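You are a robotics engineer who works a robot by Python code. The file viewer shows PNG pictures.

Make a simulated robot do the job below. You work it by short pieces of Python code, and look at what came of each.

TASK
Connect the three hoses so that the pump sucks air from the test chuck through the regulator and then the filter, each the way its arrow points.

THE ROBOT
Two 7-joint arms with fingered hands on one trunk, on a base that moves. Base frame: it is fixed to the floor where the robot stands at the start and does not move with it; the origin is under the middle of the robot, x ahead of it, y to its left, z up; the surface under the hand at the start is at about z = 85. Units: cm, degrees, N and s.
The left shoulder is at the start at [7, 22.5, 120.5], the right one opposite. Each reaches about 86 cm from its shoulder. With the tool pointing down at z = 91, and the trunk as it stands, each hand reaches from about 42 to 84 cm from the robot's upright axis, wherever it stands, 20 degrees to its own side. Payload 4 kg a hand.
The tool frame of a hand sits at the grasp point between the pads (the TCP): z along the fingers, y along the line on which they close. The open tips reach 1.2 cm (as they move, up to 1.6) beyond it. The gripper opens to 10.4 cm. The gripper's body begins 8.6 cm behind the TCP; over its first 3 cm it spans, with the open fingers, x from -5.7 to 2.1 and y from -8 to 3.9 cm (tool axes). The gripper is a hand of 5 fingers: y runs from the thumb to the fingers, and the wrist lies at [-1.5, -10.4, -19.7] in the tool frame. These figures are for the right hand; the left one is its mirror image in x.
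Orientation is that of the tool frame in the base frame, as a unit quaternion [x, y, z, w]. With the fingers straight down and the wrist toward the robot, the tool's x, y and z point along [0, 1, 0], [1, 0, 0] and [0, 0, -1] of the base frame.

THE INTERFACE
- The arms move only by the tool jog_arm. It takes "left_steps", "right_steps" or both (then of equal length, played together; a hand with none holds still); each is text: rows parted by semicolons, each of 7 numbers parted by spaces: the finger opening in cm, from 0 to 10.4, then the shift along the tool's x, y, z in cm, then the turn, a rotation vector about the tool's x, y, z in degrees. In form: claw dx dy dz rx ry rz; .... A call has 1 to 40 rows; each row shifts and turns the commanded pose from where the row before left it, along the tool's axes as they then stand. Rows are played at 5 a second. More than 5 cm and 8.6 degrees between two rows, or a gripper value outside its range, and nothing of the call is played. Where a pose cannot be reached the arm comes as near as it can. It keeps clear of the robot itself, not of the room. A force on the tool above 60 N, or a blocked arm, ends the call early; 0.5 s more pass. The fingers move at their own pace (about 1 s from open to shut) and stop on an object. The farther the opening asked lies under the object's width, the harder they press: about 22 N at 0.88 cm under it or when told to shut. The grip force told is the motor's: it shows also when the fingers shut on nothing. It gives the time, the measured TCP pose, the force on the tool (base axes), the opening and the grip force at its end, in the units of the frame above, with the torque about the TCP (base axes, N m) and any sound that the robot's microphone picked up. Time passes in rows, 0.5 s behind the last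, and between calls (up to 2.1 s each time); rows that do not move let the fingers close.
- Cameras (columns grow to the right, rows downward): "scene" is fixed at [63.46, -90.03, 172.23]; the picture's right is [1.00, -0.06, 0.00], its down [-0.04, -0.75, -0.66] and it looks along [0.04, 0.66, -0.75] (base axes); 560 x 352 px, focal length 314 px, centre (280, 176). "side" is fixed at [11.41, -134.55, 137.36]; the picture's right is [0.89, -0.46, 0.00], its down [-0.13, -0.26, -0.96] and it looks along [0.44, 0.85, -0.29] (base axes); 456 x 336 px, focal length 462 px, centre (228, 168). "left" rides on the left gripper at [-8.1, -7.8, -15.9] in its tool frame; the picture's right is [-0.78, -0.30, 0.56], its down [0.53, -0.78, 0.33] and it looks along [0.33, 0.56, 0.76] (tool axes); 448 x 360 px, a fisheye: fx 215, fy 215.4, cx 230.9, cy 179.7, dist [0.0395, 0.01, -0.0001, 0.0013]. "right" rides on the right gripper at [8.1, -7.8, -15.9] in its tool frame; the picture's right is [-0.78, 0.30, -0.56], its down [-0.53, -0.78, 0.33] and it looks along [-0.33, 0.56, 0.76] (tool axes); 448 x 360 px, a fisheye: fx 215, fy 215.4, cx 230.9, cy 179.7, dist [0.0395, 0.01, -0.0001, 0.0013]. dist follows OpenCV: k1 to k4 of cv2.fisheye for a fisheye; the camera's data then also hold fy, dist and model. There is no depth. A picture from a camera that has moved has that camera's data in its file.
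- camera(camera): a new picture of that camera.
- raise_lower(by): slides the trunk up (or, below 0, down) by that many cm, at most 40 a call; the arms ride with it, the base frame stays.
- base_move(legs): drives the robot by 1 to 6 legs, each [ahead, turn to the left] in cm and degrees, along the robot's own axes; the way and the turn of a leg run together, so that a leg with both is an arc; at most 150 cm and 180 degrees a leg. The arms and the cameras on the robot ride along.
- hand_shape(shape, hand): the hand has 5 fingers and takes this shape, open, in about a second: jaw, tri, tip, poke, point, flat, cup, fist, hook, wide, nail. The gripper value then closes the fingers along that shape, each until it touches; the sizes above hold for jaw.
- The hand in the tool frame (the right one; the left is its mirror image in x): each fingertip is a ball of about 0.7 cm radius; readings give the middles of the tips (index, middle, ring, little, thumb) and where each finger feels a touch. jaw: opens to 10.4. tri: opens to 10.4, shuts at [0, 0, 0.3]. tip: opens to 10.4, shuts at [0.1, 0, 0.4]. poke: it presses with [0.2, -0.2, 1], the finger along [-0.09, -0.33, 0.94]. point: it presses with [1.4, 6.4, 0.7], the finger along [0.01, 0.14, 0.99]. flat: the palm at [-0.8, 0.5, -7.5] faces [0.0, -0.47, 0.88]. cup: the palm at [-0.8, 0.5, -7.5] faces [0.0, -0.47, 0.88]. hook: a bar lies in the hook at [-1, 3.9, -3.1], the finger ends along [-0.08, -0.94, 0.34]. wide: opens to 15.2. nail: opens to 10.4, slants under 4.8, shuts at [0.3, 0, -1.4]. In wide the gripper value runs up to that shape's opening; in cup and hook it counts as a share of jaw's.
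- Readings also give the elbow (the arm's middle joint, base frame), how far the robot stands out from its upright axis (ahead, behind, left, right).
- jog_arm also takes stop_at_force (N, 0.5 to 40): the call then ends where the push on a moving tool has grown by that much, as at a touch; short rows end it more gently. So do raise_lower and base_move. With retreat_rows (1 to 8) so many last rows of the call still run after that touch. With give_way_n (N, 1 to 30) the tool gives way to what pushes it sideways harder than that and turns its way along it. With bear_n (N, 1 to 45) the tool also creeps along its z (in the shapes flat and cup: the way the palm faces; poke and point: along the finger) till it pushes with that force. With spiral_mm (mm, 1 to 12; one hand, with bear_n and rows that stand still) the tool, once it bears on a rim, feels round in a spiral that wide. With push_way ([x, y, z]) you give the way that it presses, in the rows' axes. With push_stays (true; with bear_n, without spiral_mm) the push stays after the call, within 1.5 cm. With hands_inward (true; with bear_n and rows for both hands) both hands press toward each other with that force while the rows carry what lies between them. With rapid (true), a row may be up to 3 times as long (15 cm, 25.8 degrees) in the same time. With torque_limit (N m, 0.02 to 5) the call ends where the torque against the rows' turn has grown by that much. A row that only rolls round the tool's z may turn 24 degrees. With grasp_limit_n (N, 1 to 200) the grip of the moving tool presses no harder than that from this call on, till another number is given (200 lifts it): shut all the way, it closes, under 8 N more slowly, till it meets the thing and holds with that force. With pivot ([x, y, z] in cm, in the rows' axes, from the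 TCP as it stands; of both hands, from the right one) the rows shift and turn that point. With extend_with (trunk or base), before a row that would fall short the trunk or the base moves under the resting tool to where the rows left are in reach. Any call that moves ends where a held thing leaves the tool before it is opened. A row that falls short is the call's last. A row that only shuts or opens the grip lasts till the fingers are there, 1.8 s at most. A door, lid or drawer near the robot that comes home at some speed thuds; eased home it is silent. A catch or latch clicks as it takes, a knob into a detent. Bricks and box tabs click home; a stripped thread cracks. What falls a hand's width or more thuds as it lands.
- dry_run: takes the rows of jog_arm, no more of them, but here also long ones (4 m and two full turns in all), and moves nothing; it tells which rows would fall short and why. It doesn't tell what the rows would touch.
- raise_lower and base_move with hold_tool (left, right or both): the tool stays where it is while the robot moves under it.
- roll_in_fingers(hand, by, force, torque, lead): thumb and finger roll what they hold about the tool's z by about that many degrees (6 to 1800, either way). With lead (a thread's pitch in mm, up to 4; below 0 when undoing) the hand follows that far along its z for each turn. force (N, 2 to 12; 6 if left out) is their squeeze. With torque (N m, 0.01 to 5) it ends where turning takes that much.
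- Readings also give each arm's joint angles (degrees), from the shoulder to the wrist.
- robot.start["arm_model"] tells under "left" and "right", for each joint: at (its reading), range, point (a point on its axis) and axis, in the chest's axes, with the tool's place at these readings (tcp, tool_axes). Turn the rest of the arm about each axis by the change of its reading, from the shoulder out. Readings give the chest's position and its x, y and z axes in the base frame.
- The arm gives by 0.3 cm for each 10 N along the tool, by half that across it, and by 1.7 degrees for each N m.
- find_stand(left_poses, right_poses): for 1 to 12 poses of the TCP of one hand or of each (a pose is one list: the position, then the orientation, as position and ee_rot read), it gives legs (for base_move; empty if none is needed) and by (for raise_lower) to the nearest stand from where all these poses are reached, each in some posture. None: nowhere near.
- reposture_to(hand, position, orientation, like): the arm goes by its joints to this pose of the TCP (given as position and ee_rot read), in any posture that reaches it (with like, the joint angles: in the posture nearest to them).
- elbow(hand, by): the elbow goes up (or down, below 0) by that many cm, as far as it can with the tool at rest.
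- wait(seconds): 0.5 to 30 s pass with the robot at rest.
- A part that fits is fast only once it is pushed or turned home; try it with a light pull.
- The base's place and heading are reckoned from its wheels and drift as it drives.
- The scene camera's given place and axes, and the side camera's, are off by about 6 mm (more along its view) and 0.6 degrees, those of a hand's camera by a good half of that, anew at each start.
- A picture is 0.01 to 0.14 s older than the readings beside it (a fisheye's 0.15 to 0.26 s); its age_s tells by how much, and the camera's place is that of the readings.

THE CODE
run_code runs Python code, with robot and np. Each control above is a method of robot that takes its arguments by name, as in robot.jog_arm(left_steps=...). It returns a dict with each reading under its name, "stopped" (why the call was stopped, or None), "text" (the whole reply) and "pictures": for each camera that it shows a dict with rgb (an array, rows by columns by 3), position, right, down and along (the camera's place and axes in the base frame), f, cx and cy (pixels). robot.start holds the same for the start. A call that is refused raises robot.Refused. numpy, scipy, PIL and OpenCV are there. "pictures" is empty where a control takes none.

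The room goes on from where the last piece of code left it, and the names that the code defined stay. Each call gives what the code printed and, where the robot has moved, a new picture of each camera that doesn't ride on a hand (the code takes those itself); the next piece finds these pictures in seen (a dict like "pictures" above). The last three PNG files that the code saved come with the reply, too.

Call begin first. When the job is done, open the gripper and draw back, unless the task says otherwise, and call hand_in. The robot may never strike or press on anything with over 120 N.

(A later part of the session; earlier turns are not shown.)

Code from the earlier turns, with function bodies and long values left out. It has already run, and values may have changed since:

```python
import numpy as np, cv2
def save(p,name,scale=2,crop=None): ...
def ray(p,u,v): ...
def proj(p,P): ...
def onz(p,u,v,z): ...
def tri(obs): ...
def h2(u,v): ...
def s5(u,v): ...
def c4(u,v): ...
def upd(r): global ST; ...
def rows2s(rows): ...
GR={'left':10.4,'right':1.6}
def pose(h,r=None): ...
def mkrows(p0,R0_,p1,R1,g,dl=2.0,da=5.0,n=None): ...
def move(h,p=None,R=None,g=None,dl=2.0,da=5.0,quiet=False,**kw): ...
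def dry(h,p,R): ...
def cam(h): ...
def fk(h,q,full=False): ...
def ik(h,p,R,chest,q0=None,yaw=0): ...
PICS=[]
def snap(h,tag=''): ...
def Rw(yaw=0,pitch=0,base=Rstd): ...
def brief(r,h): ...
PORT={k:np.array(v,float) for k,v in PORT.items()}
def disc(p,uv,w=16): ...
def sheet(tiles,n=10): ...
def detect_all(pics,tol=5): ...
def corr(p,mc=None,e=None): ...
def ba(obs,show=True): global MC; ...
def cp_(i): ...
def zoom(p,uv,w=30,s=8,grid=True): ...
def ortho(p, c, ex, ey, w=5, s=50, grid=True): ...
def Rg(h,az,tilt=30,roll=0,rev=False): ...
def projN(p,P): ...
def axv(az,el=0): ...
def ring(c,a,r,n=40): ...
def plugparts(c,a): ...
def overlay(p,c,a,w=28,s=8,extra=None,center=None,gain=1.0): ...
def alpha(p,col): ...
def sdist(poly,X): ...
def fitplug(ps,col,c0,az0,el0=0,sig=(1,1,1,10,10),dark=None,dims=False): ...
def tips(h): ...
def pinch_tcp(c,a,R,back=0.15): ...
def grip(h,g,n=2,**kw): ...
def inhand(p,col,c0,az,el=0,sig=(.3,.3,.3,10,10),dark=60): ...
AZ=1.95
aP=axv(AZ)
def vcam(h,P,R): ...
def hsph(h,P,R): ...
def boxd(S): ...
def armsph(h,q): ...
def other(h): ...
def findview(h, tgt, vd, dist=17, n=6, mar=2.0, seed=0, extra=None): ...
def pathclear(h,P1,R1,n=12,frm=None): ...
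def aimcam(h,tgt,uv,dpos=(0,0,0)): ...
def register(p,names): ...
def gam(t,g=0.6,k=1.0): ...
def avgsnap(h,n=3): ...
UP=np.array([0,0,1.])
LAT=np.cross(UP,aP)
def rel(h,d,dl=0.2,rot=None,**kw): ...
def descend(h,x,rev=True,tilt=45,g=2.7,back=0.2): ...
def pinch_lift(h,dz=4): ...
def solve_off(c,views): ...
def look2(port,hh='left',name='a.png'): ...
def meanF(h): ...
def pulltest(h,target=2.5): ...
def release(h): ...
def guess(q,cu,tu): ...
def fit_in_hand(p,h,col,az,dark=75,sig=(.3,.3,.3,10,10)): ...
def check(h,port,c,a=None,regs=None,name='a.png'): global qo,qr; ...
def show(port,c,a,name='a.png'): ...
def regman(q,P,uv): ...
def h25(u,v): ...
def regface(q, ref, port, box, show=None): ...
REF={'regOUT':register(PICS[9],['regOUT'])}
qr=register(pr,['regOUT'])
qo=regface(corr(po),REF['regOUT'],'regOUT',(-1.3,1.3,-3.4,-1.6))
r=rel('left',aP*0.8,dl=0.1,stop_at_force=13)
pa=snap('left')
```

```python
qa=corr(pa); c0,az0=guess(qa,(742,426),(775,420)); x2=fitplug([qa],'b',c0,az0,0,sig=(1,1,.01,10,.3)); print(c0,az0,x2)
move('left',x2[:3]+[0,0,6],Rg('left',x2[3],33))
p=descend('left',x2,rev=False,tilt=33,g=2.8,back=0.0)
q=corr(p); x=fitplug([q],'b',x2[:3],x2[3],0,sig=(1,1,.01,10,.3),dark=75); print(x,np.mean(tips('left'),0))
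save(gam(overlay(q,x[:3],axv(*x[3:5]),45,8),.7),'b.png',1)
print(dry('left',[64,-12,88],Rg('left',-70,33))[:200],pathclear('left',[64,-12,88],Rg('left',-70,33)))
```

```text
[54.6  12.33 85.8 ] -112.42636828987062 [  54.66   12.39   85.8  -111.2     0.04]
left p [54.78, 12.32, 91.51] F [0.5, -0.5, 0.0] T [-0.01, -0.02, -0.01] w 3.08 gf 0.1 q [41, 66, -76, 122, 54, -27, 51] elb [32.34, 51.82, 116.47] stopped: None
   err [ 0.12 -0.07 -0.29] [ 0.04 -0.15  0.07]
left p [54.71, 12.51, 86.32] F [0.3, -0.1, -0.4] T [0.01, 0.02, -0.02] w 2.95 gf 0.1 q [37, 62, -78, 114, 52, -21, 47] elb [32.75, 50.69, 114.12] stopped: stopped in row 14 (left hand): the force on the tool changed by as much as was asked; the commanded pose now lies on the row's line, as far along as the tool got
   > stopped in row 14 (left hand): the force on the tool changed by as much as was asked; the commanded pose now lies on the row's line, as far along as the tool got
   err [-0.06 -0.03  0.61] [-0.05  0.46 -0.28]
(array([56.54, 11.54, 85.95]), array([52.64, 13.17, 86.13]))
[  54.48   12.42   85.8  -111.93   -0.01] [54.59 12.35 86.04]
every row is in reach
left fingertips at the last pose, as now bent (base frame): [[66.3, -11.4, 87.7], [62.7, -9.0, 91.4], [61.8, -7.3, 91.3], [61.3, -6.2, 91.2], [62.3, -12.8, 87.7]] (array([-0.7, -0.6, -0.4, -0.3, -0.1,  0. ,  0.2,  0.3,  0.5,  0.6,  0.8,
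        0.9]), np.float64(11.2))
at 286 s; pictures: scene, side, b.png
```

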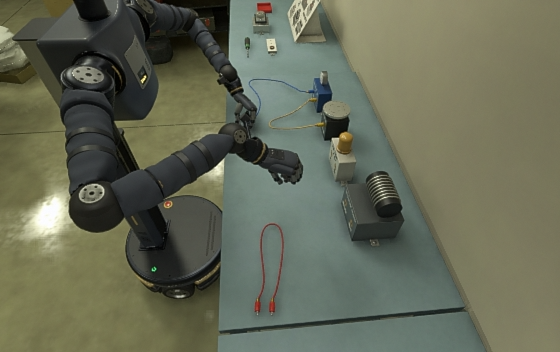

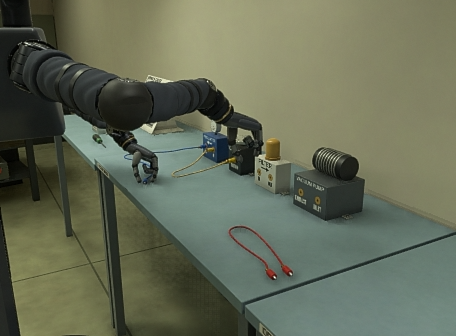

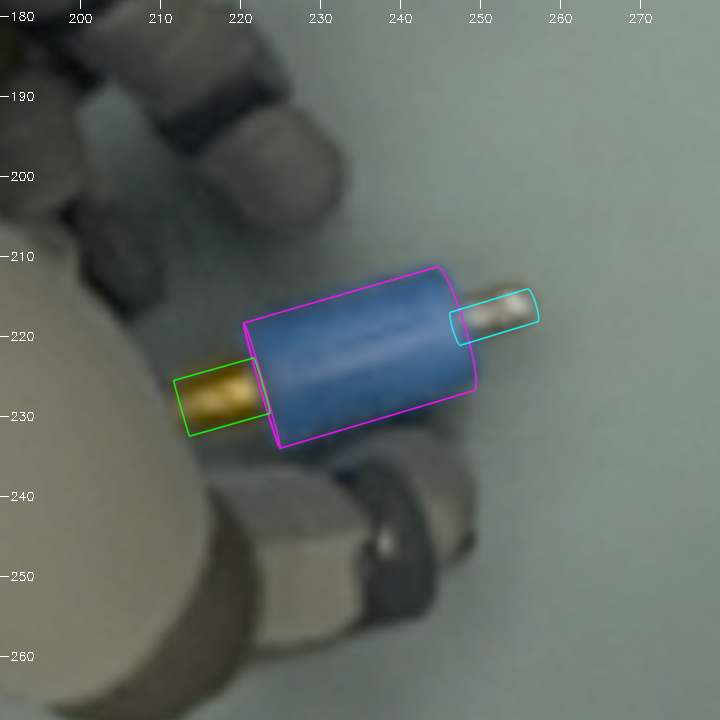

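```python
tp,tR=pose('left')
rel('left',[0,0,-0.12]-0.12*tR[:,1],dl=0.1)
grip('left',1.9,grasp_limit_n=10); grip('left',0.3,3)
rel('left',[0,0,1.3],dl=0.4)
r=move('left',[58,-2,87.6],Rg('left',-85,33),dl=1,da=4)
r=move('left',[67,-13,87.5],Rg('left',-55,33),dl=1,da=4)
r=move('left',[67,-13,85.9],dl=0.15,stop_at_force=2)
grip('left',3.0,3)
rel('left',[0,0,7],dl=1)
move('left',[66,2,100],Rw(0,0))
pa=snap('left'); save(pa,'a.png',2)
```

```text
left p [54.82, 12.58, 86.25] F [-0.1, -0.4, 1.6] T [0.04, 0.04, 0.01] w 2.65 gf 0.0 q [36, 62, -78, 115, 51, -21, 48] elb [32.49, 51.02, 114.15] stopped: None
   > left_touch: [-, -, -, -, [0.51, -2.16, 1.05]]
left p [54.7, 12.71, 86.23] F [-0.04, 0.28, 1.8] T [0.0, 0.04, 0.0] w 1.93 gf 3.0 q [36, 62, -77, 115, 51, -21, 48] elb [32.6, 50.53, 114.05] stopped: None
   > left_touch: [[-0.01, 0.82, 0.37], -, -, -, [0.25, -1.06, 0.59]]
left p [54.7, 12.71, 86.24] F [-0.22, 0.03, 1.37] T [0.01, -0.05, 0.0] w 1.74 gf 4.4 q [36, 62, -77, 115, 51, -21, 48] elb [32.6, 50.53, 114.05] stopped: None
   > left_touch: [[-0.04, 0.76, 0.4], -, -, -, [0.02, -0.7, 0.28]]
left p [54.79, 12.48, 87.34] F [-0.2, 0.1, 0.1] T [-0.01, 0.02, -0.06] w 1.72 gf 3.5 q [37, 63, -77, 117, 51, -23, 49] elb [32.22, 50.99, 114.87] stopped: None
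   > left_touch: [[-0.02, 0.79, 0.32], -, -, -, [-0.02, -0.58, 0.29]]
left p [57.93, -1.9, 87.71] F [-1.0, -0.4, -0.9] T [-0.04, -0.02, -0.01] w 1.72 gf 4.3 q [19, 29, -60, 117, 3, -61, 87] elb [32.69, 36.75, 99.99] stopped: None
   > left_touch: [[0.0, 0.79, 0.43], -, -, -, [0.09, -0.76, 0.23]]
   err [-0.07  0.1   0.11] [0.02 0.24 0.09]
left p [66.94, -13.21, 87.43] F [-0.6, 0.6, 0.6] T [-0.02, 0.01, -0.02] w 1.72 gf 4.4 q [27, -4, -62, 85, -20, -79, 111] elb [37.8, 18.06, 98.98] stopped: None
   > left_touch: [[-0.08, 0.83, 0.4], -, -, -, [0.03, -0.68, 0.35]]
   err [-0.06 -0.21 -0.07] [-0.07 -0.03 -0.22]
left p [66.98, -12.94, 86.24] F [0.3, -0.2, 2.3] T [-0.02, 0.0, 0.0] w 1.76 gf 5.1 q [31, -2, -68, 84, -16, -79, 117] elb [40.03, 19.66, 99.69] stopped: stopped in row 11 (left hand): the force on the tool changed by as much as was asked; the commanded pose now lies on the row's line, as far along as the tool got
   > left_touch: [[-0.08, 0.84, 0.31], -, -, -, [0.02, -0.83, 0.43]]
   > stopped in row 11 (left hand): the force on the tool changed by as much as was asked; the commanded pose now lies on the row's line, as far along as the tool got
   err [-0.02  0.06  0.34] [0. 0. 0.]
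left p [67.01, -12.93, 86.27] F [-0.06, 0.15, 2.22] T [-0.05, 0.05, 0.0] w 3.3 gf 8.7 q [31, -2, -68, 84, -16, -79, 117] elb [40.03, 19.66, 99.69] stopped: None
   > left_touch: [-, -, -, -, [0.44, -2.73, 1.15]]
left p [66.96, -12.93, 86.29] F [0.0, 0.6, 1.5] T [-0.02, 0.01, -0.03] w 2.86 gf 0.1 q [31, -2, -68, 84, -16, -79, 117] elb [39.31, 19.95, 99.96] stopped: stopped in row 2 (left hand): the held thing left the tool; the commanded pose is now the measured one
   > left_touch: [-, -, -, -, [0.49, -2.5, 1.23]]
   > stopped in row 2 (left hand): the held thing left the tool; the commanded pose is now the measured one
left p [65.98, 2.14, 99.96] F [0.5, 0.1, -0.3] T [-0.01, 0.0, 0.0] w 2.9 gf 0.0 q [52, 19, -62, 112, 22, -101, 66] elb [47.43, 31.42, 108.44] stopped: None
   err [-0.02  0.14 -0.04] [0.16 0.16 0.16]
at 305 s; pictures: scene, side, a.png
```

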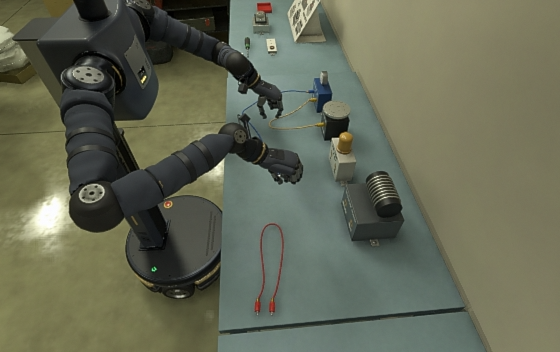

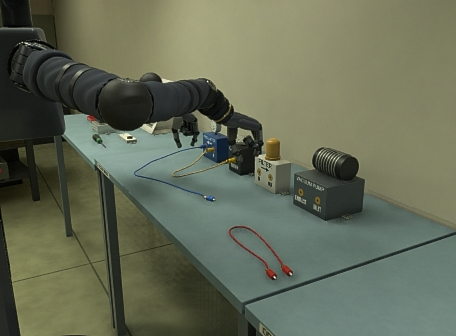

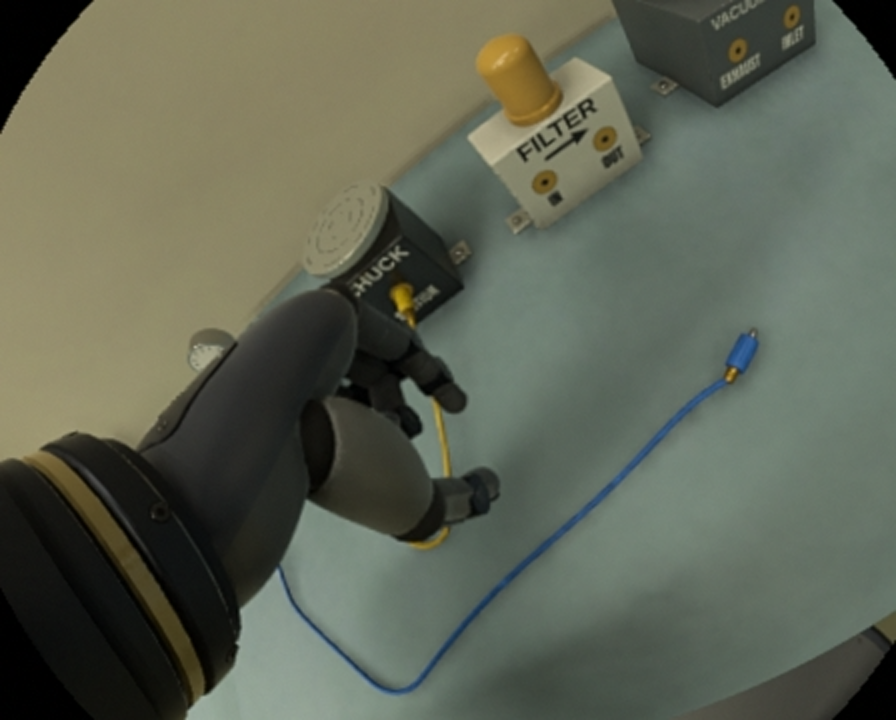

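```python
qa=register(pa,['filIN']); c0,az0=guess(qa,(742,352),(755,329)); x2=fitplug([qa],'b',c0,az0,0,sig=(1,1,.01,10,.3)); print(c0,az0,x2)
REF['filIN']=register(PICS[2],['filIN']); REF['filOUT']=register(PICS[2],['filOUT']); REF['inlet']=register(PICS[3],['inlet'])
move('left',[70,26,106],Rw(0,0),quiet=True)
Rn=Rg('right',x2[3],45,0,True); T=x2[:3]+[0,0,6]
print(dry('right',T,Rn)[:200],pathclear('right',T,Rn))
GR['right']=3.0
move('right',T,Rn); pb=snap('right'); qb=corr(pb)
x2=fitplug([qa,qb],'b',x2[:3],x2[3],0,sig=(1,1,.03,10,.5)); print(x2)
save(np.hstack([gam(overlay(q,x2[:3],axv(*x2[3:5]),30,8),.7) for q in (qa,qb)]),'a.png',1)
p=descend('right',x2,rev=True,tilt=45,back=0.2)
save(gam(overlay(corr(p),x2[:3],axv(*x2[3:5]),45,8),.7),'b.png',1)
```

```text
[ 67.13 -12.86  85.8 ] -64.35686629509193 [ 67.07 -12.83  85.8  -62.89   0.03]
every row is in reach
right fingertips at the last pose, as now bent (base frame): [[69.3, -11.9, 91.6], [65.5, -10.6, 95.8], [65.5, -11.2, 97.5], [65.6, -11.7, 98.8], [64.9, -14.1, 91.6]] (array([16.6, 15.5, 14.4, 13.3, 12.2, 11.1, 10.1,  9. ,  7.9,  6.9,  5.8,
        4.8]), np.float64(21.9))
right p [66.98, -12.73, 91.85] F [0.1, -0.2, 0.3] T [0.05, 0.03, -0.02] w 2.99 gf 0.0 q [62, 28, -98, 110, 6, -95, 47] elb [48.62, -36.04, 113.57] stopped: None
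   err [-0.09  0.1   0.05] [-0.21  0.25 -0.32]
[ 67.04 -12.94  85.69 -62.58  -0.2 ]
right p [66.87, -12.5, 86.11] F [0.1, 0.6, 1.0] T [0.0, -0.04, 0.04] w 2.72 gf 0.0 q [58, 26, -102, 103, 0, -90, 51] elb [47.51, -34.95, 110.92] stopped: stopped in row 15 (right hand): the force on the tool changed by as much as was asked; the commanded pose now lies on the row's line, as far along as the tool got
   > right_touch: [[0.3, 2.23, 1.34], -, -, -, -]
   > stopped in row 15 (right hand): the force on the tool changed by as much as was asked; the commanded pose now lies on the row's line, as far along as the tool got
   err [-0.01  0.02  0.45] [-0.19 -0.1   0.23]
(array([ 68.75, -11.8 ,  85.9 ]), array([ 65.02, -13.79,  85.84]))
at 316 s; pictures: scene, side, a.png, b.png
```

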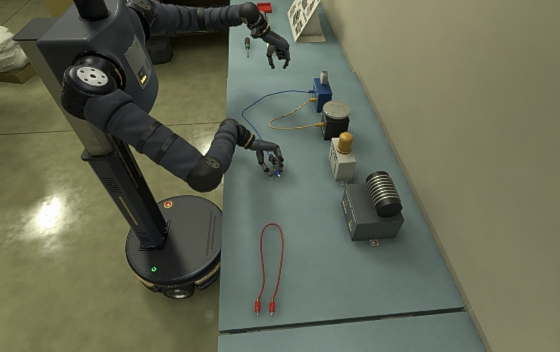

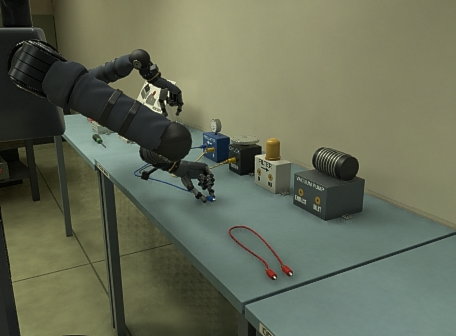

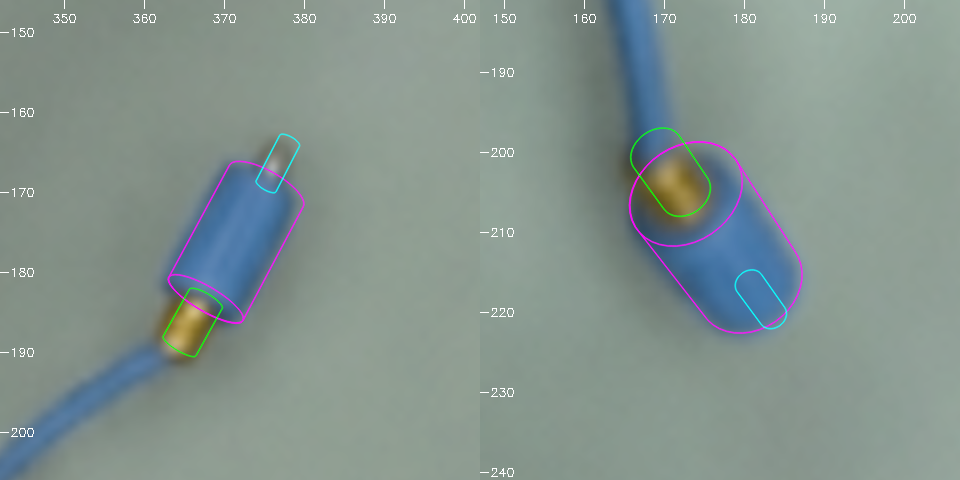

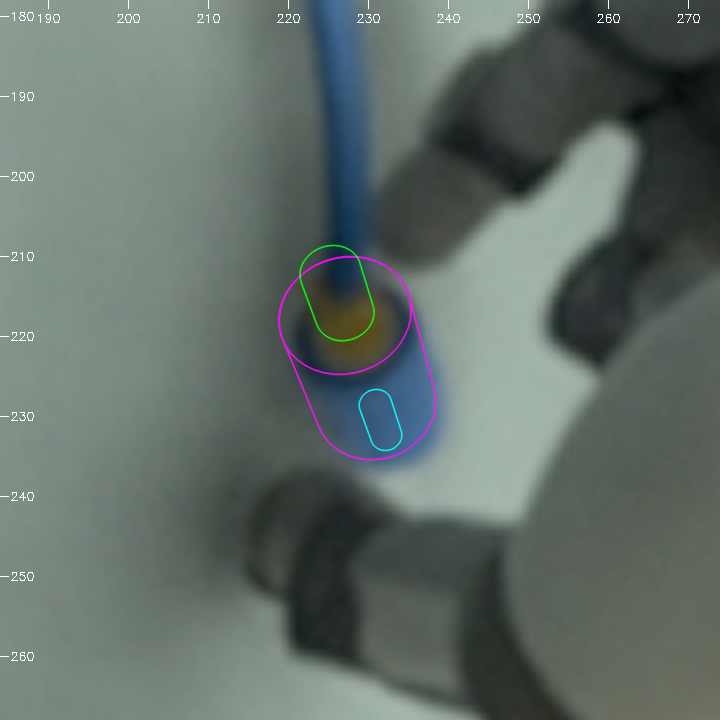

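```python
PT=PORT['filIN']; RIr=Rg('right',AZ,45,0,True)
rel('right',[0,0,-0.04],dl=0.1)
grip('right',1.9,grasp_limit_n=30); r=grip('right',0.3,3); print(r['right_fingertips'])
rel('right',[0,0,3.5],dl=0.7)
print(dry('right',PT-aP*6+[0,.1,.42],RIr)[:100])
r=move('right',PT-aP*6+[0,.1,.42],RIr,dl=1,da=4); print(r['right_fingertips'])
YH=np.array([[x,y,z,2] for x,y,z in [(84,8,90),(79,8,88),(74,9,86.5),(70,10,86),(84,25,90),(78,21,88),(84,31,90),(78,33,89),(78,-7,89),(73,-4,88)]],float)
ex=np.r_[YH,hsph('right',PT-aP*1.2+[0,0,.4],RIr)]
V=findview('left',PT-aP*1.5,[-.55,1,.33],mar=3,extra=ex,n=6); pc=pathclear('left',*V[:2]); t=dry('left',*V[:2]); print(pc,t[:300])
if pc[0].min()>2.3 and pc[1]>2.5 and t.startswith('every'):
    move('left',V[0],V[1],dl=1.5)
    move('right',PT-aP*3.3+[0,.08,.42],RIr,dl=0.5,stop_at_force=3)
    c=PT-aP*2.9
    check('right','filIN',c,regs=['filOUT'])
```

```text
right p [66.88, -12.52, 86.08] F [-0.5, 0.4, 1.1] T [-0.03, 0.02, -0.02] w 2.99 gf 0.0 q [58, 26, -102, 103, 0, -89, 51] elb [47.51, -34.95, 110.92] stopped: None
   > right_touch: [-, -, -, -, [0.26, -2.47, 1.2]]
right p [66.87, -12.52, 86.12] F [-0.16, 0.29, 1.05] T [0.03, -0.01, -0.02] w 1.58 gf 0.4 q [58, 26, -102, 103, 0, -90, 51] elb [47.51, -34.95, 110.92] stopped: None
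   > right_touch: [[0.37, 1.63, 1.21], -, -, -, -]
right p [66.87, -12.61, 86.21] F [0.54, -0.16, 3.07] T [0.01, -0.08, 0.0] w 1.25 gf 22.3 q [58, 26, -102, 103, 0, -90, 51] elb [47.55, -35.17, 111.05] stopped: None
   > right_touch: [[0.29, 0.85, 0.46], -, -, -, [-0.14, -0.58, 0.26]]
[[0.3, 1.18, 0.48], [-0.86, -0.31, -5.81], [-2.46, -0.62, -6.42], [-3.66, -0.62, -7.02], [-0.16, -1.02, 0.15]]
right p [66.84, -12.63, 89.49] F [-0.3, 0.1, -0.5] T [-0.02, -0.02, 0.0] w 1.14 gf 21.2 q [60, 27, -99, 108, 3, -93, 48] elb [48.06, -36.01, 112.3] stopped: None
   > right_touch: [[0.11, 0.78, 0.4], -, -, -, [0.05, -0.74, 0.27]]
every row is in reach
right fingertips at the last pose, as now bent (base frame): [[81.9, -7.4, 90.
right p [81.7, -8.6, 90.39] F [-0.6, -0.1, 0.5] T [0.0, 0.03, -0.03] w 1.14 gf 21.6 q [82, 30, -120, 78, 15, -1, 17] elb [51.24, -37.4, 122.81] stopped: None
   > right_touch: [[0.11, 0.82, 0.41], -, -, -, [0.06, -0.71, 0.35]]
   err [-0.09 -0.   -0.  ] [-0.38 -0.03 -0.13]
[[0.14, 1.23, 0.28], [-0.86, -0.15, -5.87], [-2.48, -0.46, -6.6], [-3.66, -0.62, -7.02], [-0.08, -1.02, 0.16]]
cost [np.float64(7.1), np.float64(12.4), np.float64(18.8), np.float64(19.2), np.float64(19.4), np.float64(19.4)] q [ 42.  37. -72.  96.  90. -18. 139.] P [68.73 -3.29 96.61] cam [ 70.03  15.86 100.34] dist 31.1 uv [331.71 119.22] clear 4.7 z [ 0.36 -0.9   0.25] x [-0.93 -0.38  0.01]
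(array([15. , 14.5, 14.3, 13.9, 13.9, 13.3, 12.7, 11. ,  9.1,  7.4,  6. ,
        4.7]), np.float64(4.0)) every row is in reach
left fingertips at the last pose, as now bent (base frame): [[69.0, -4.3, 94.7], [66.1, 0.6, 95.9], [64.3, 0.8, 96.0], [63.0, 1.0, 95.9], [68.6, -3.1, 99.0]]
left p [68.75, -3.3, 96.74] F [-0.8, 0.4, -0.9] T [-0.01, -0.01, -0.04] w 2.9 gf 0.1 q [13, 12, -24, 96, 67, -55, 127] elb [31.34, 29.05, 96.45] stopped: None
   > right_touch: [[0.08, 0.72, 0.46], -, -, -, [0.15, -0.7, 0.33]]
   err [ 0.02 -0.01  0.13] [-0.26 -0.    0.28]
right p [84.55, -8.4, 90.41] F [-0.4, 0.4, -0.6] T [-0.01, 0.03, 0.0] w 1.14 gf 20.9 q [83, 26, -122, 69, 16, 5, 19] elb [51.92, -35.28, 123.05] stopped: None
   > right_touch: [[0.14, 0.78, 0.46], -, -, -, [0.12, -0.64, 0.26]]
   err [0.06 0.12 0.02] [ 0.1  -0.18  0.2 ]
at 332 s; pictures: scene, side, a.png, b.png
```

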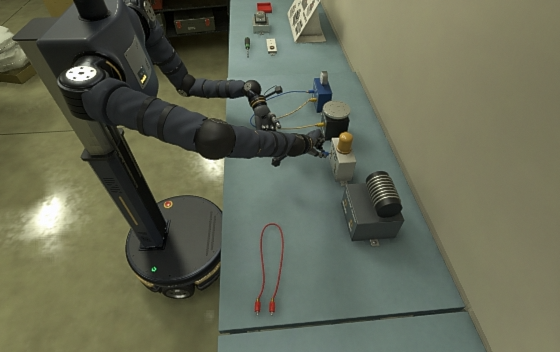

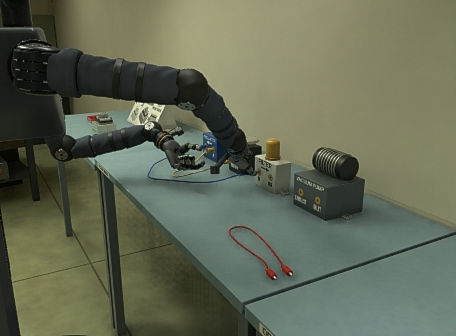

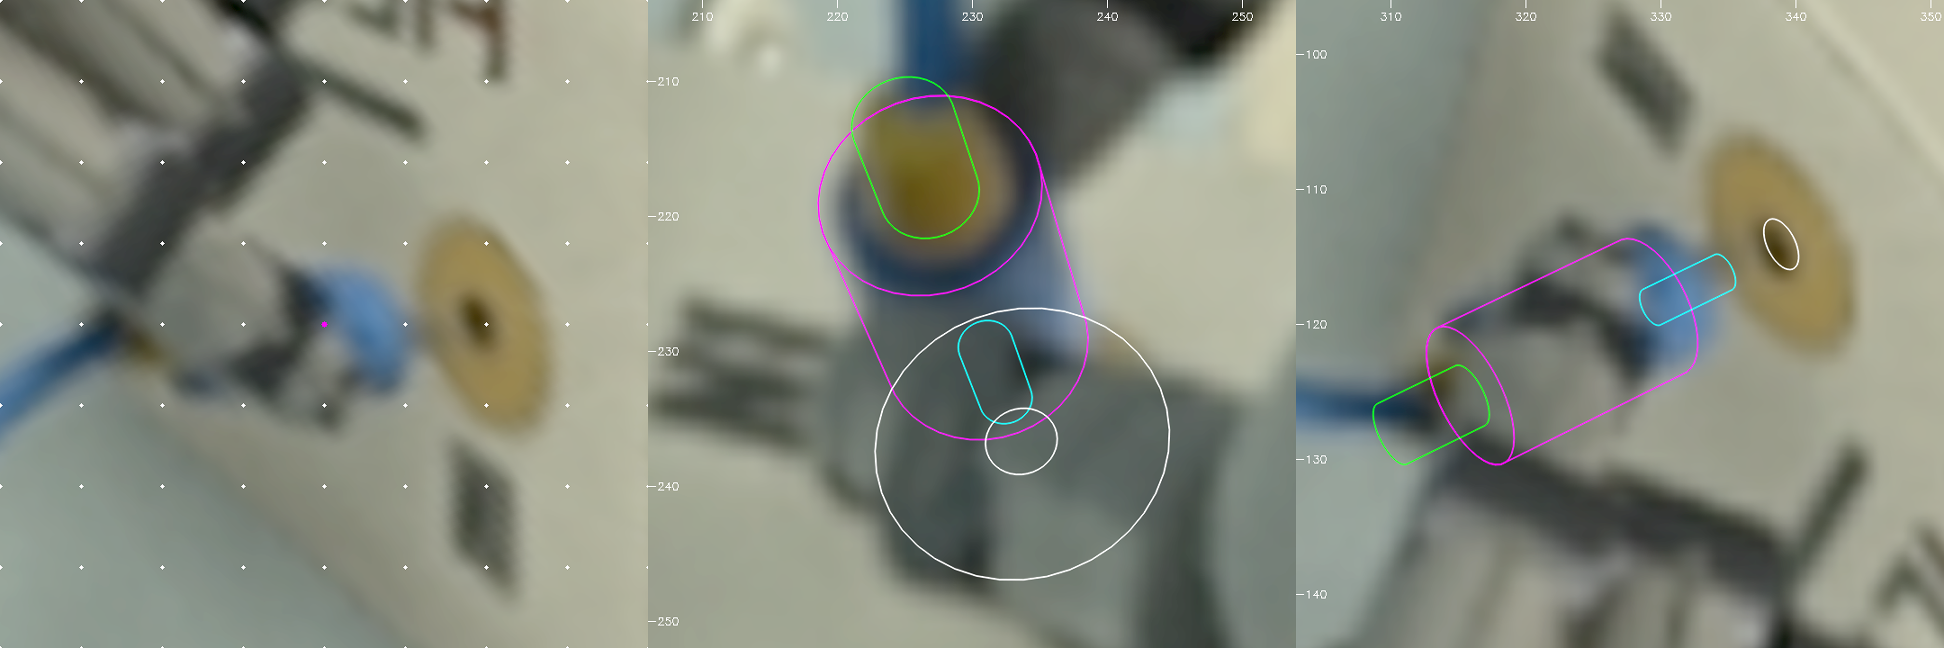

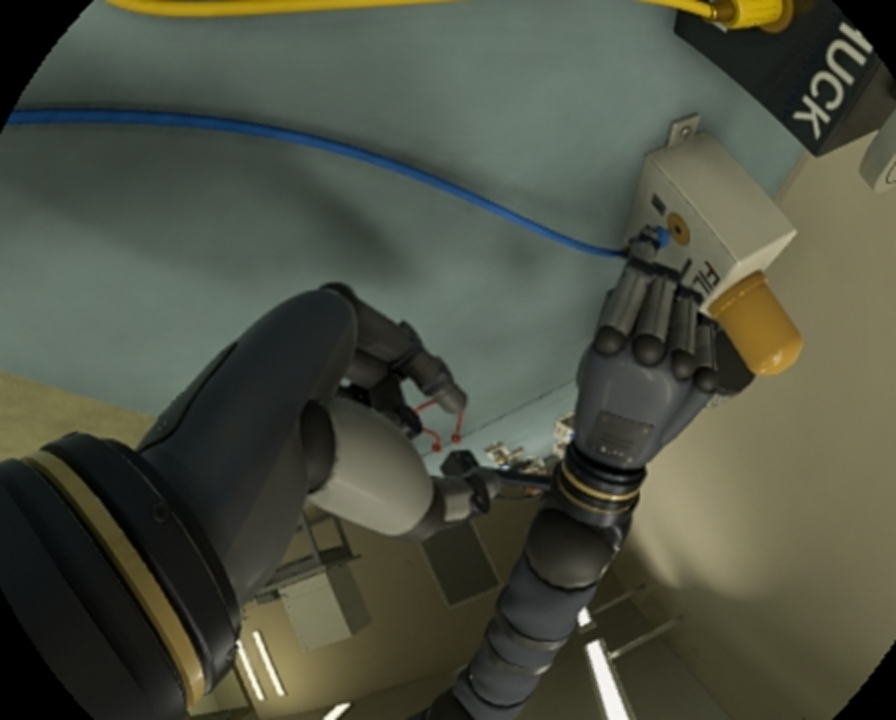

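```python
o=solve_off(c,[(qo,(0.7,-0.3)),(qr,(1.4,-0.9))])
rel('right',-o[1]*LAT-o[2]*UP+[0,0,.04])
r=rel('right',aP*1.4,dl=0.1,stop_at_force=4)
def look2(port,hh='left',name='a.png'):
    pr=avgsnap(other(hh),2); pl=avgsnap(hh,2)
    q=dict(qr);q['rgb']=pr['rgb']
    A=gam(ortho(q,PORT[port]-2*aP,aP,UP,4,90),0.7,1.2)
    save(np.hstack([A,gam(zoom(pl,(235 if hh=='left' else 227,219),30,12),.7,1.2)]),name,1)
look2('filIN','right')
```

```text
axial,lat,up [0.19 0.12 0.01] res [ 0.09  0.05 -0.11 -0.09]
right p [84.63, -8.59, 90.41] F [0.2, 0.4, -0.5] T [-0.01, -0.02, -0.02] w 1.14 gf 21.3 q [83, 26, -122, 69, 16, 5, 19] elb [52.02, -35.37, 123.14] stopped: None
   > right_touch: [[0.07, 0.77, 0.45], -, -, -, [0.14, -0.68, 0.34]]
right p [85.22, -8.58, 90.47] F [-1.0, 0.8, -1.3] T [0.02, 0.01, -0.03] w 1.15 gf 21.6 q [84, 25, -123, 67, 16, 6, 20] elb [52.26, -34.99, 123.09] stopped: stopped in row 10 (right hand): the force on the tool changed by as much as was asked; the commanded pose now lies on the row's line, as far along as the tool got
   > right_touch: [[0.11, 0.74, 0.43], -, -, -, [0.1, -0.62, 0.26]]
   > stopped in row 10 (right hand): the force on the tool changed by as much as was asked; the commanded pose now lies on the row's line, as far along as the tool got
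at 335 s; pictures: scene, side, a.png
```

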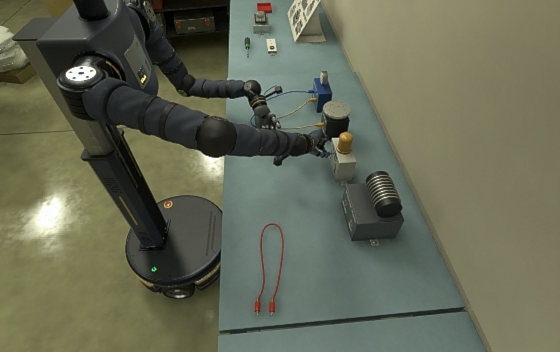

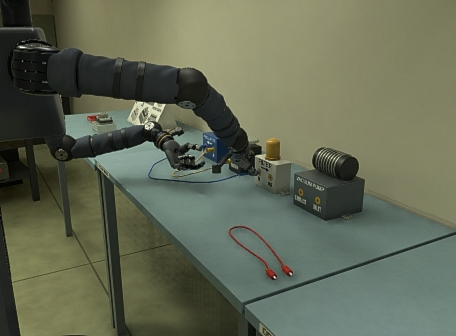

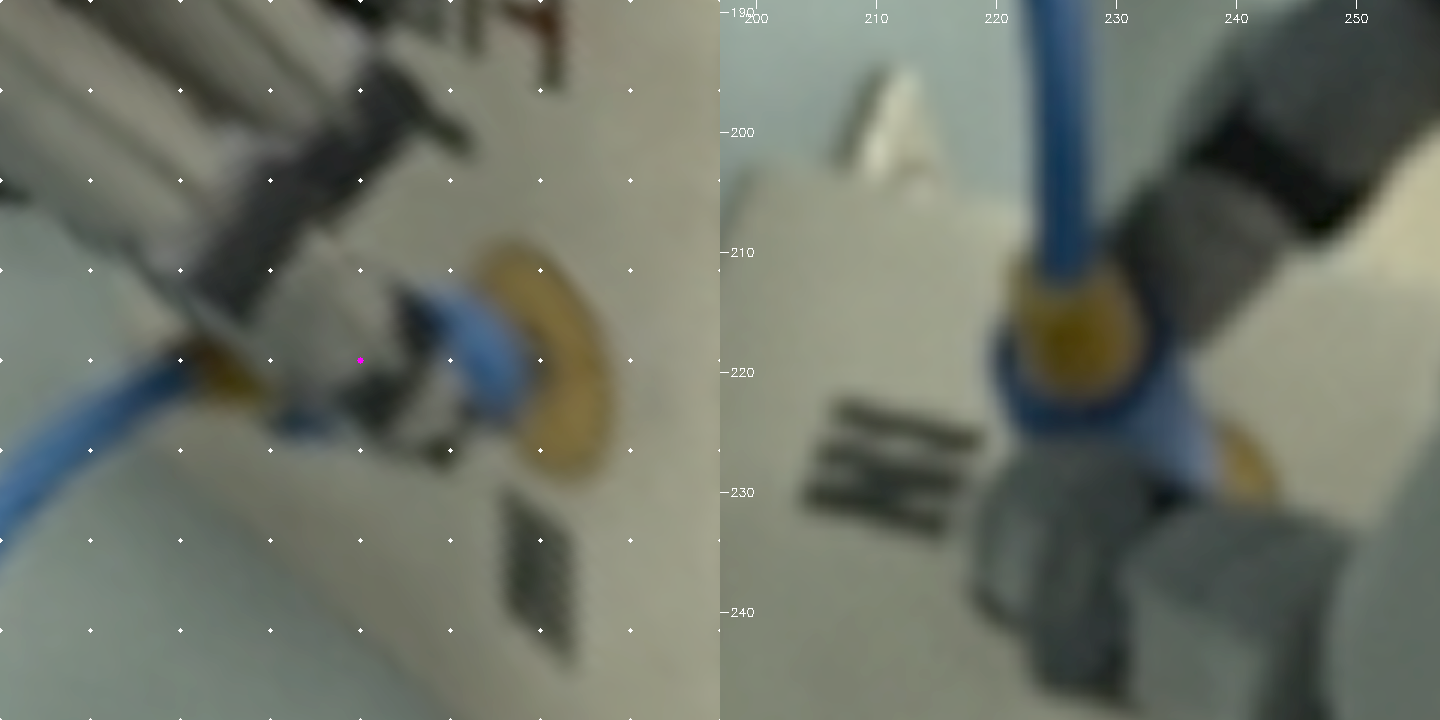

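```python
def pushhome(h,port):
    rel(h,[0,0,.06])
    r=rel(h,aP*1.2,dl=0.1,stop_at_force=14)
    ok='snap' in r['text']
    look2(port,h,'a0.png')
    return ok
def finish(h,port):
    F=pulltest(h)
    if F>2:
        rel(h,aP*0.18,dl=0.1); release(h)
    look2(port,h,'a1.png')
if pushhome('right','filIN'): finish('right','filIN')
```

```text
right p [85.22, -8.58, 90.46] F [-1.0, 1.1, 0.5] T [-0.01, 0.01, 0.04] w 1.15 gf 21.1 q [84, 25, -123, 67, 16, 6, 20] elb [52.44, -34.85, 122.82] stopped: None
   > right_touch: [[0.13, 0.76, 0.42], -, -, -, [0.08, -0.58, 0.27]]
right p [85.8, -8.41, 90.51] F [-9.7, -0.7, 0.0] T [0.01, 0.0, 0.03] w 1.18 gf 21.7 q [84, 23, -125, 64, 17, 9, 21] elb [52.55, -33.77, 123.07] stopped: None
   > right_touch: [[0.24, 0.76, 0.38], -, -, -, [0.28, -0.59, 0.27]]
   > heard: snap
pull log [np.float64(-9.3), (0.5, np.float64(-2.4)), (0.31, np.float64(2.2)), (0.08, np.float64(3.4))]
right p [85.76, -8.6, 90.39] F [2.2, -0.6, -0.2] T [-0.02, 0.01, 0.01] w 1.2 gf 21.9 q [84, 24, -124, 65, 16, 8, 20] elb [52.49, -34.12, 123.01] stopped: None
   > right_touch: [[0.1, 0.83, 0.43], -, -, -, [0.03, -0.56, 0.26]]
right p [85.77, -8.6, 90.46] F [0.46, 0.02, -0.03] T [0.0, -0.02, 0.0] w 3.48 gf 0.0 q [84, 24, -124, 65, 17, 8, 21] elb [52.46, -34.29, 123.57] stopped: None
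right p [82.63, -8.69, 93.95] F [0.5, -0.8, 0.5] T [-0.01, -0.04, -0.03] w 3.48 gf 0.1 q [90, 29, -125, 79, 17, 1, 21] elb [51.33, -37.52, 126.3] stopped: None
at 348 s; pictures: scene, side, a0.png, a1.png
```

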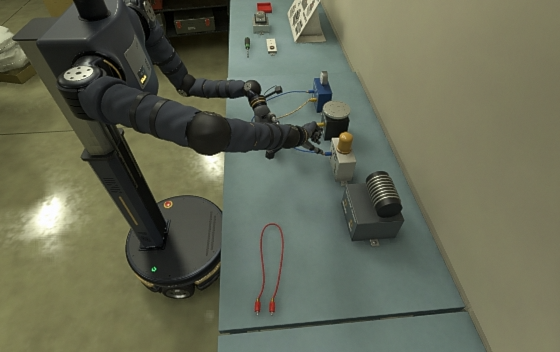

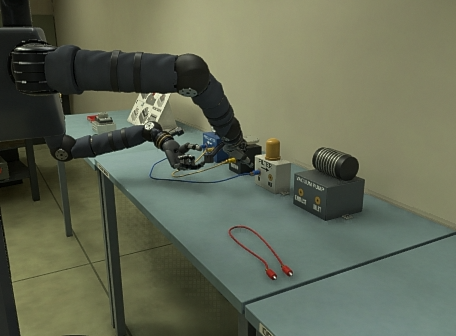

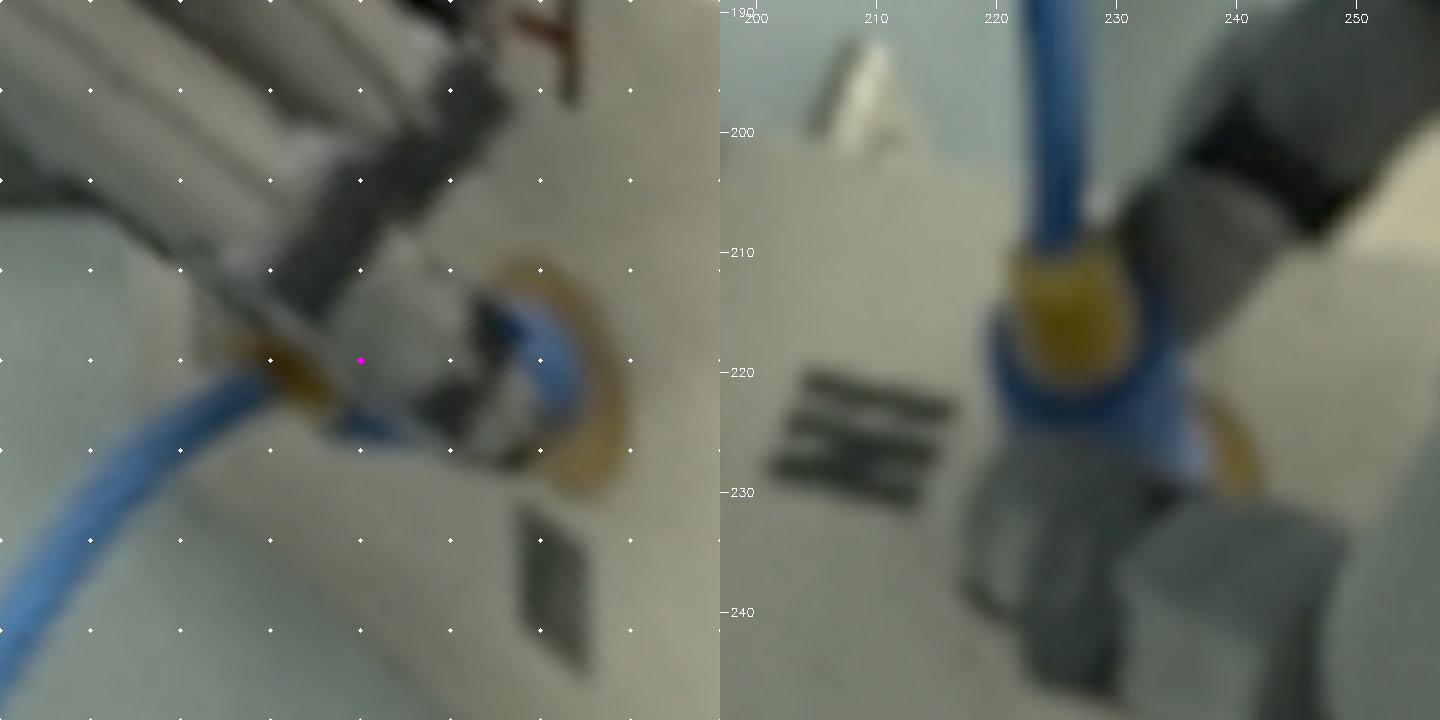

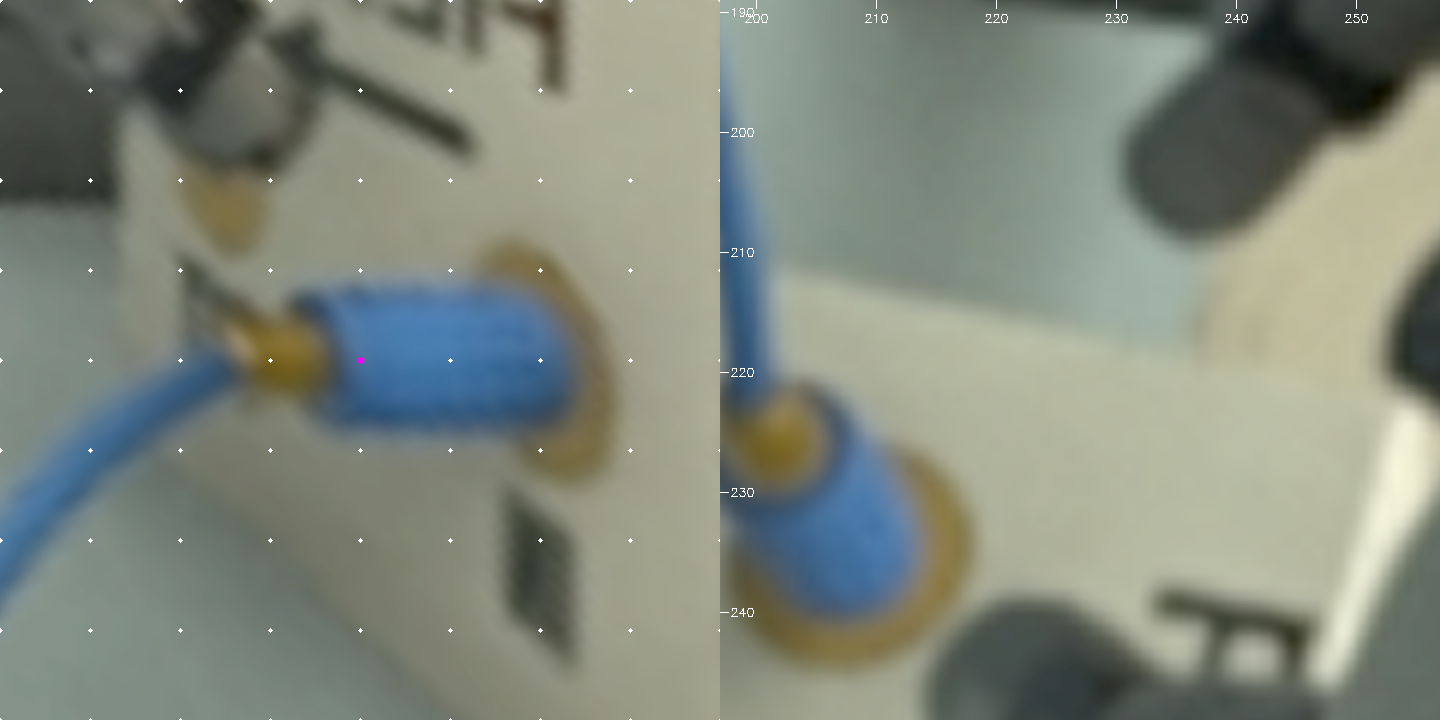

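```python
Pl,Rl=pose('left')
move('left',Pl+[0,8,9],dl=1.5)
move('right',[74,-25,100],Rg('right',-40,35,0,True))
move('right',[64,-66,97],Rw(0,0)); pa=snap('right')
move('right',[63.5,-59,92],Rg('right',-90,45,0,True)); pb=snap('right')
save(pa,'a.png',2);save(pb,'b.png',2)
```

```text
left p [68.77, 4.62, 105.8] F [0.9, -0.8, -0.1] T [-0.03, 0.0, -0.02] w 2.9 gf 0.0 q [16, 22, -15, 108, 74, -66, 136] elb [32.61, 34.44, 98.63] stopped: None
   err [0.11 0.03 0.04] [ 0.17 -0.04  0.09]
right p [73.97, -25.12, 100.08] F [0.2, -0.3, 0.3] T [0.02, -0.02, 0.01] w 3.48 gf 0.0 q [102, 55, -125, 112, 31, -38, 32] elb [42.15, -48.4, 130.88] stopped: None
   err [-0.03 -0.12  0.08] [ 0.17 -0.12  0.08]
right p [63.88, -65.97, 96.93] F [-0.6, -0.5, -0.5] T [0.03, 0.0, 0.0] w 3.48 gf 0.0 q [95, 84, -118, 66, 122, -36, -35] elb [26.97, -55.24, 127.36] stopped: None
   err [-0.12  0.03 -0.07] [ 0.   -0.32  0.16]
right p [63.64, -58.98, 91.98] F [0.9, -0.4, 0.2] T [0.0, 0.0, 0.01] w 3.48 gf 0.2 q [85, 78, -122, 100, 10, -54, 54] elb [29.96, -54.52, 126.02] stopped: None
   err [ 0.14  0.02 -0.02] [ 0.1   0.12 -0.14]
at 360 s; pictures: scene, side, a.png, b.png
```

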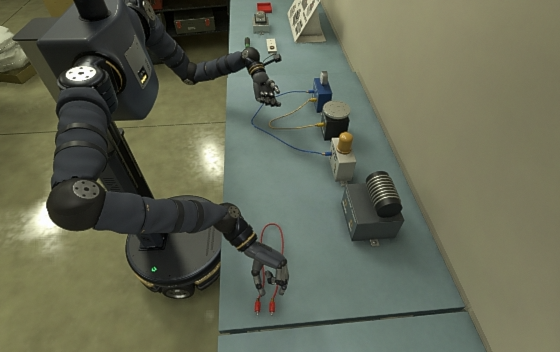

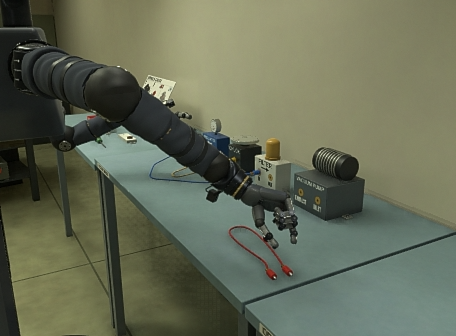

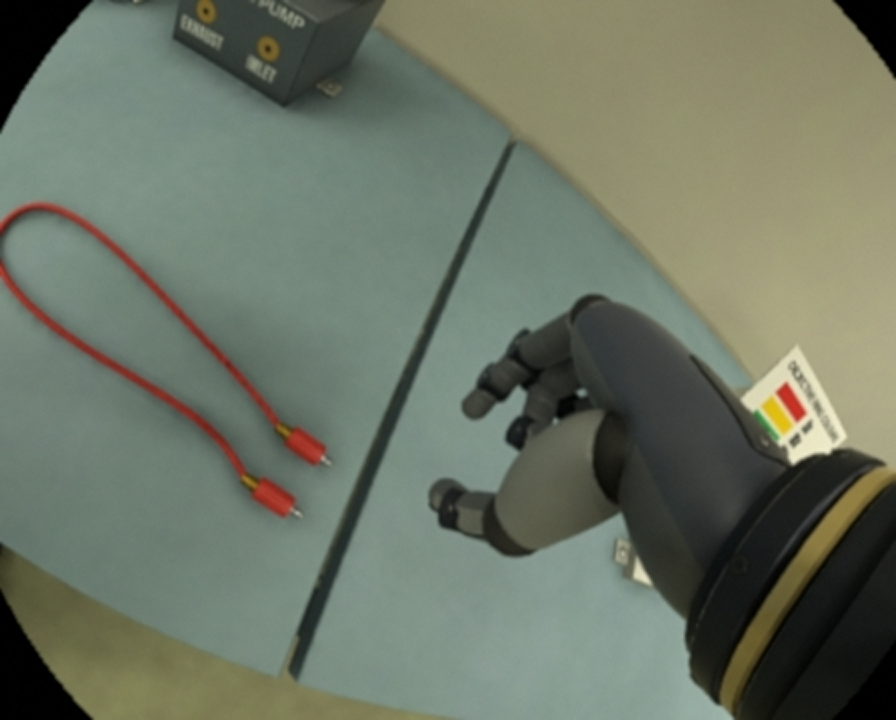

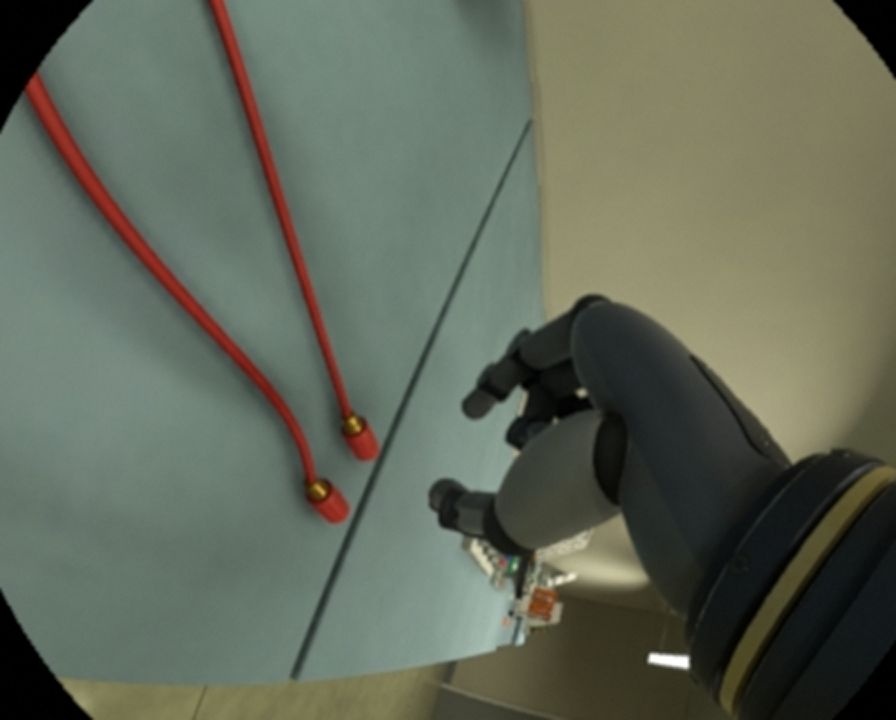

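```python
qa,qb=corr(pa),corr(pb)
c0,az0=guess(qa,(305,447),(330,463)); r1=fitplug([qa,qb],'r',c0,az0,0,sig=(1,1,.02,10,.5)); print(c0,az0,r1)
c0,az0=guess(qa,(274,498),(302,516)); r2=fitplug([qa,qb],'r',c0,az0,0,sig=(1,1,.02,10,.5)); print(c0,az0,r2)
save(sheet([overlay(q,x[:3],axv(*x[3:5]),gain=1.2,w=22) for q in (qa,qb) for x in (r1,r2)],4),'a.png',1)
p=descend('right',r1,rev=True,tilt=45,back=0.15)
save(gam(overlay(corr(p),r1[:3],axv(*r1[3:5]),45,8),.7),'b.png',1)
```

```text
[ 63.32 -61.16  85.8 ] -92.81796633661328 [ 63.43 -60.98  85.72 -92.37  -0.76]
[ 59.5  -60.88  85.8 ] -94.77291849420828 [ 59.55 -60.68  85.72 -93.1   -0.89]
right p [63.67, -60.62, 86.07] F [-0.4, 0.8, 1.7] T [-0.01, 0.03, 0.0] w 2.55 gf 0.0 q [75, 72, -122, 89, 5, -51, 66] elb [33.08, -53.36, 123.51] stopped: stopped in row 15 (right hand): the force on the tool changed by as much as was asked; the commanded pose now lies on the row's line, as far along as the tool got
   > right_touch: [[0.35, 2.31, 1.3], -, -, -, [0.28, -2.49, 1.17]]
   > stopped in row 15 (right hand): the force on the tool changed by as much as was asked; the commanded pose now lies on the row's line, as far along as the tool got
   err [ 0.18 -0.03  0.41] [-0.26 -0.15 -0.11]
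(array([ 65.68, -61.06,  85.75]), array([ 61.48, -60.65,  85.81]))
at 365 s; pictures: scene, side, a.png, b.png
```

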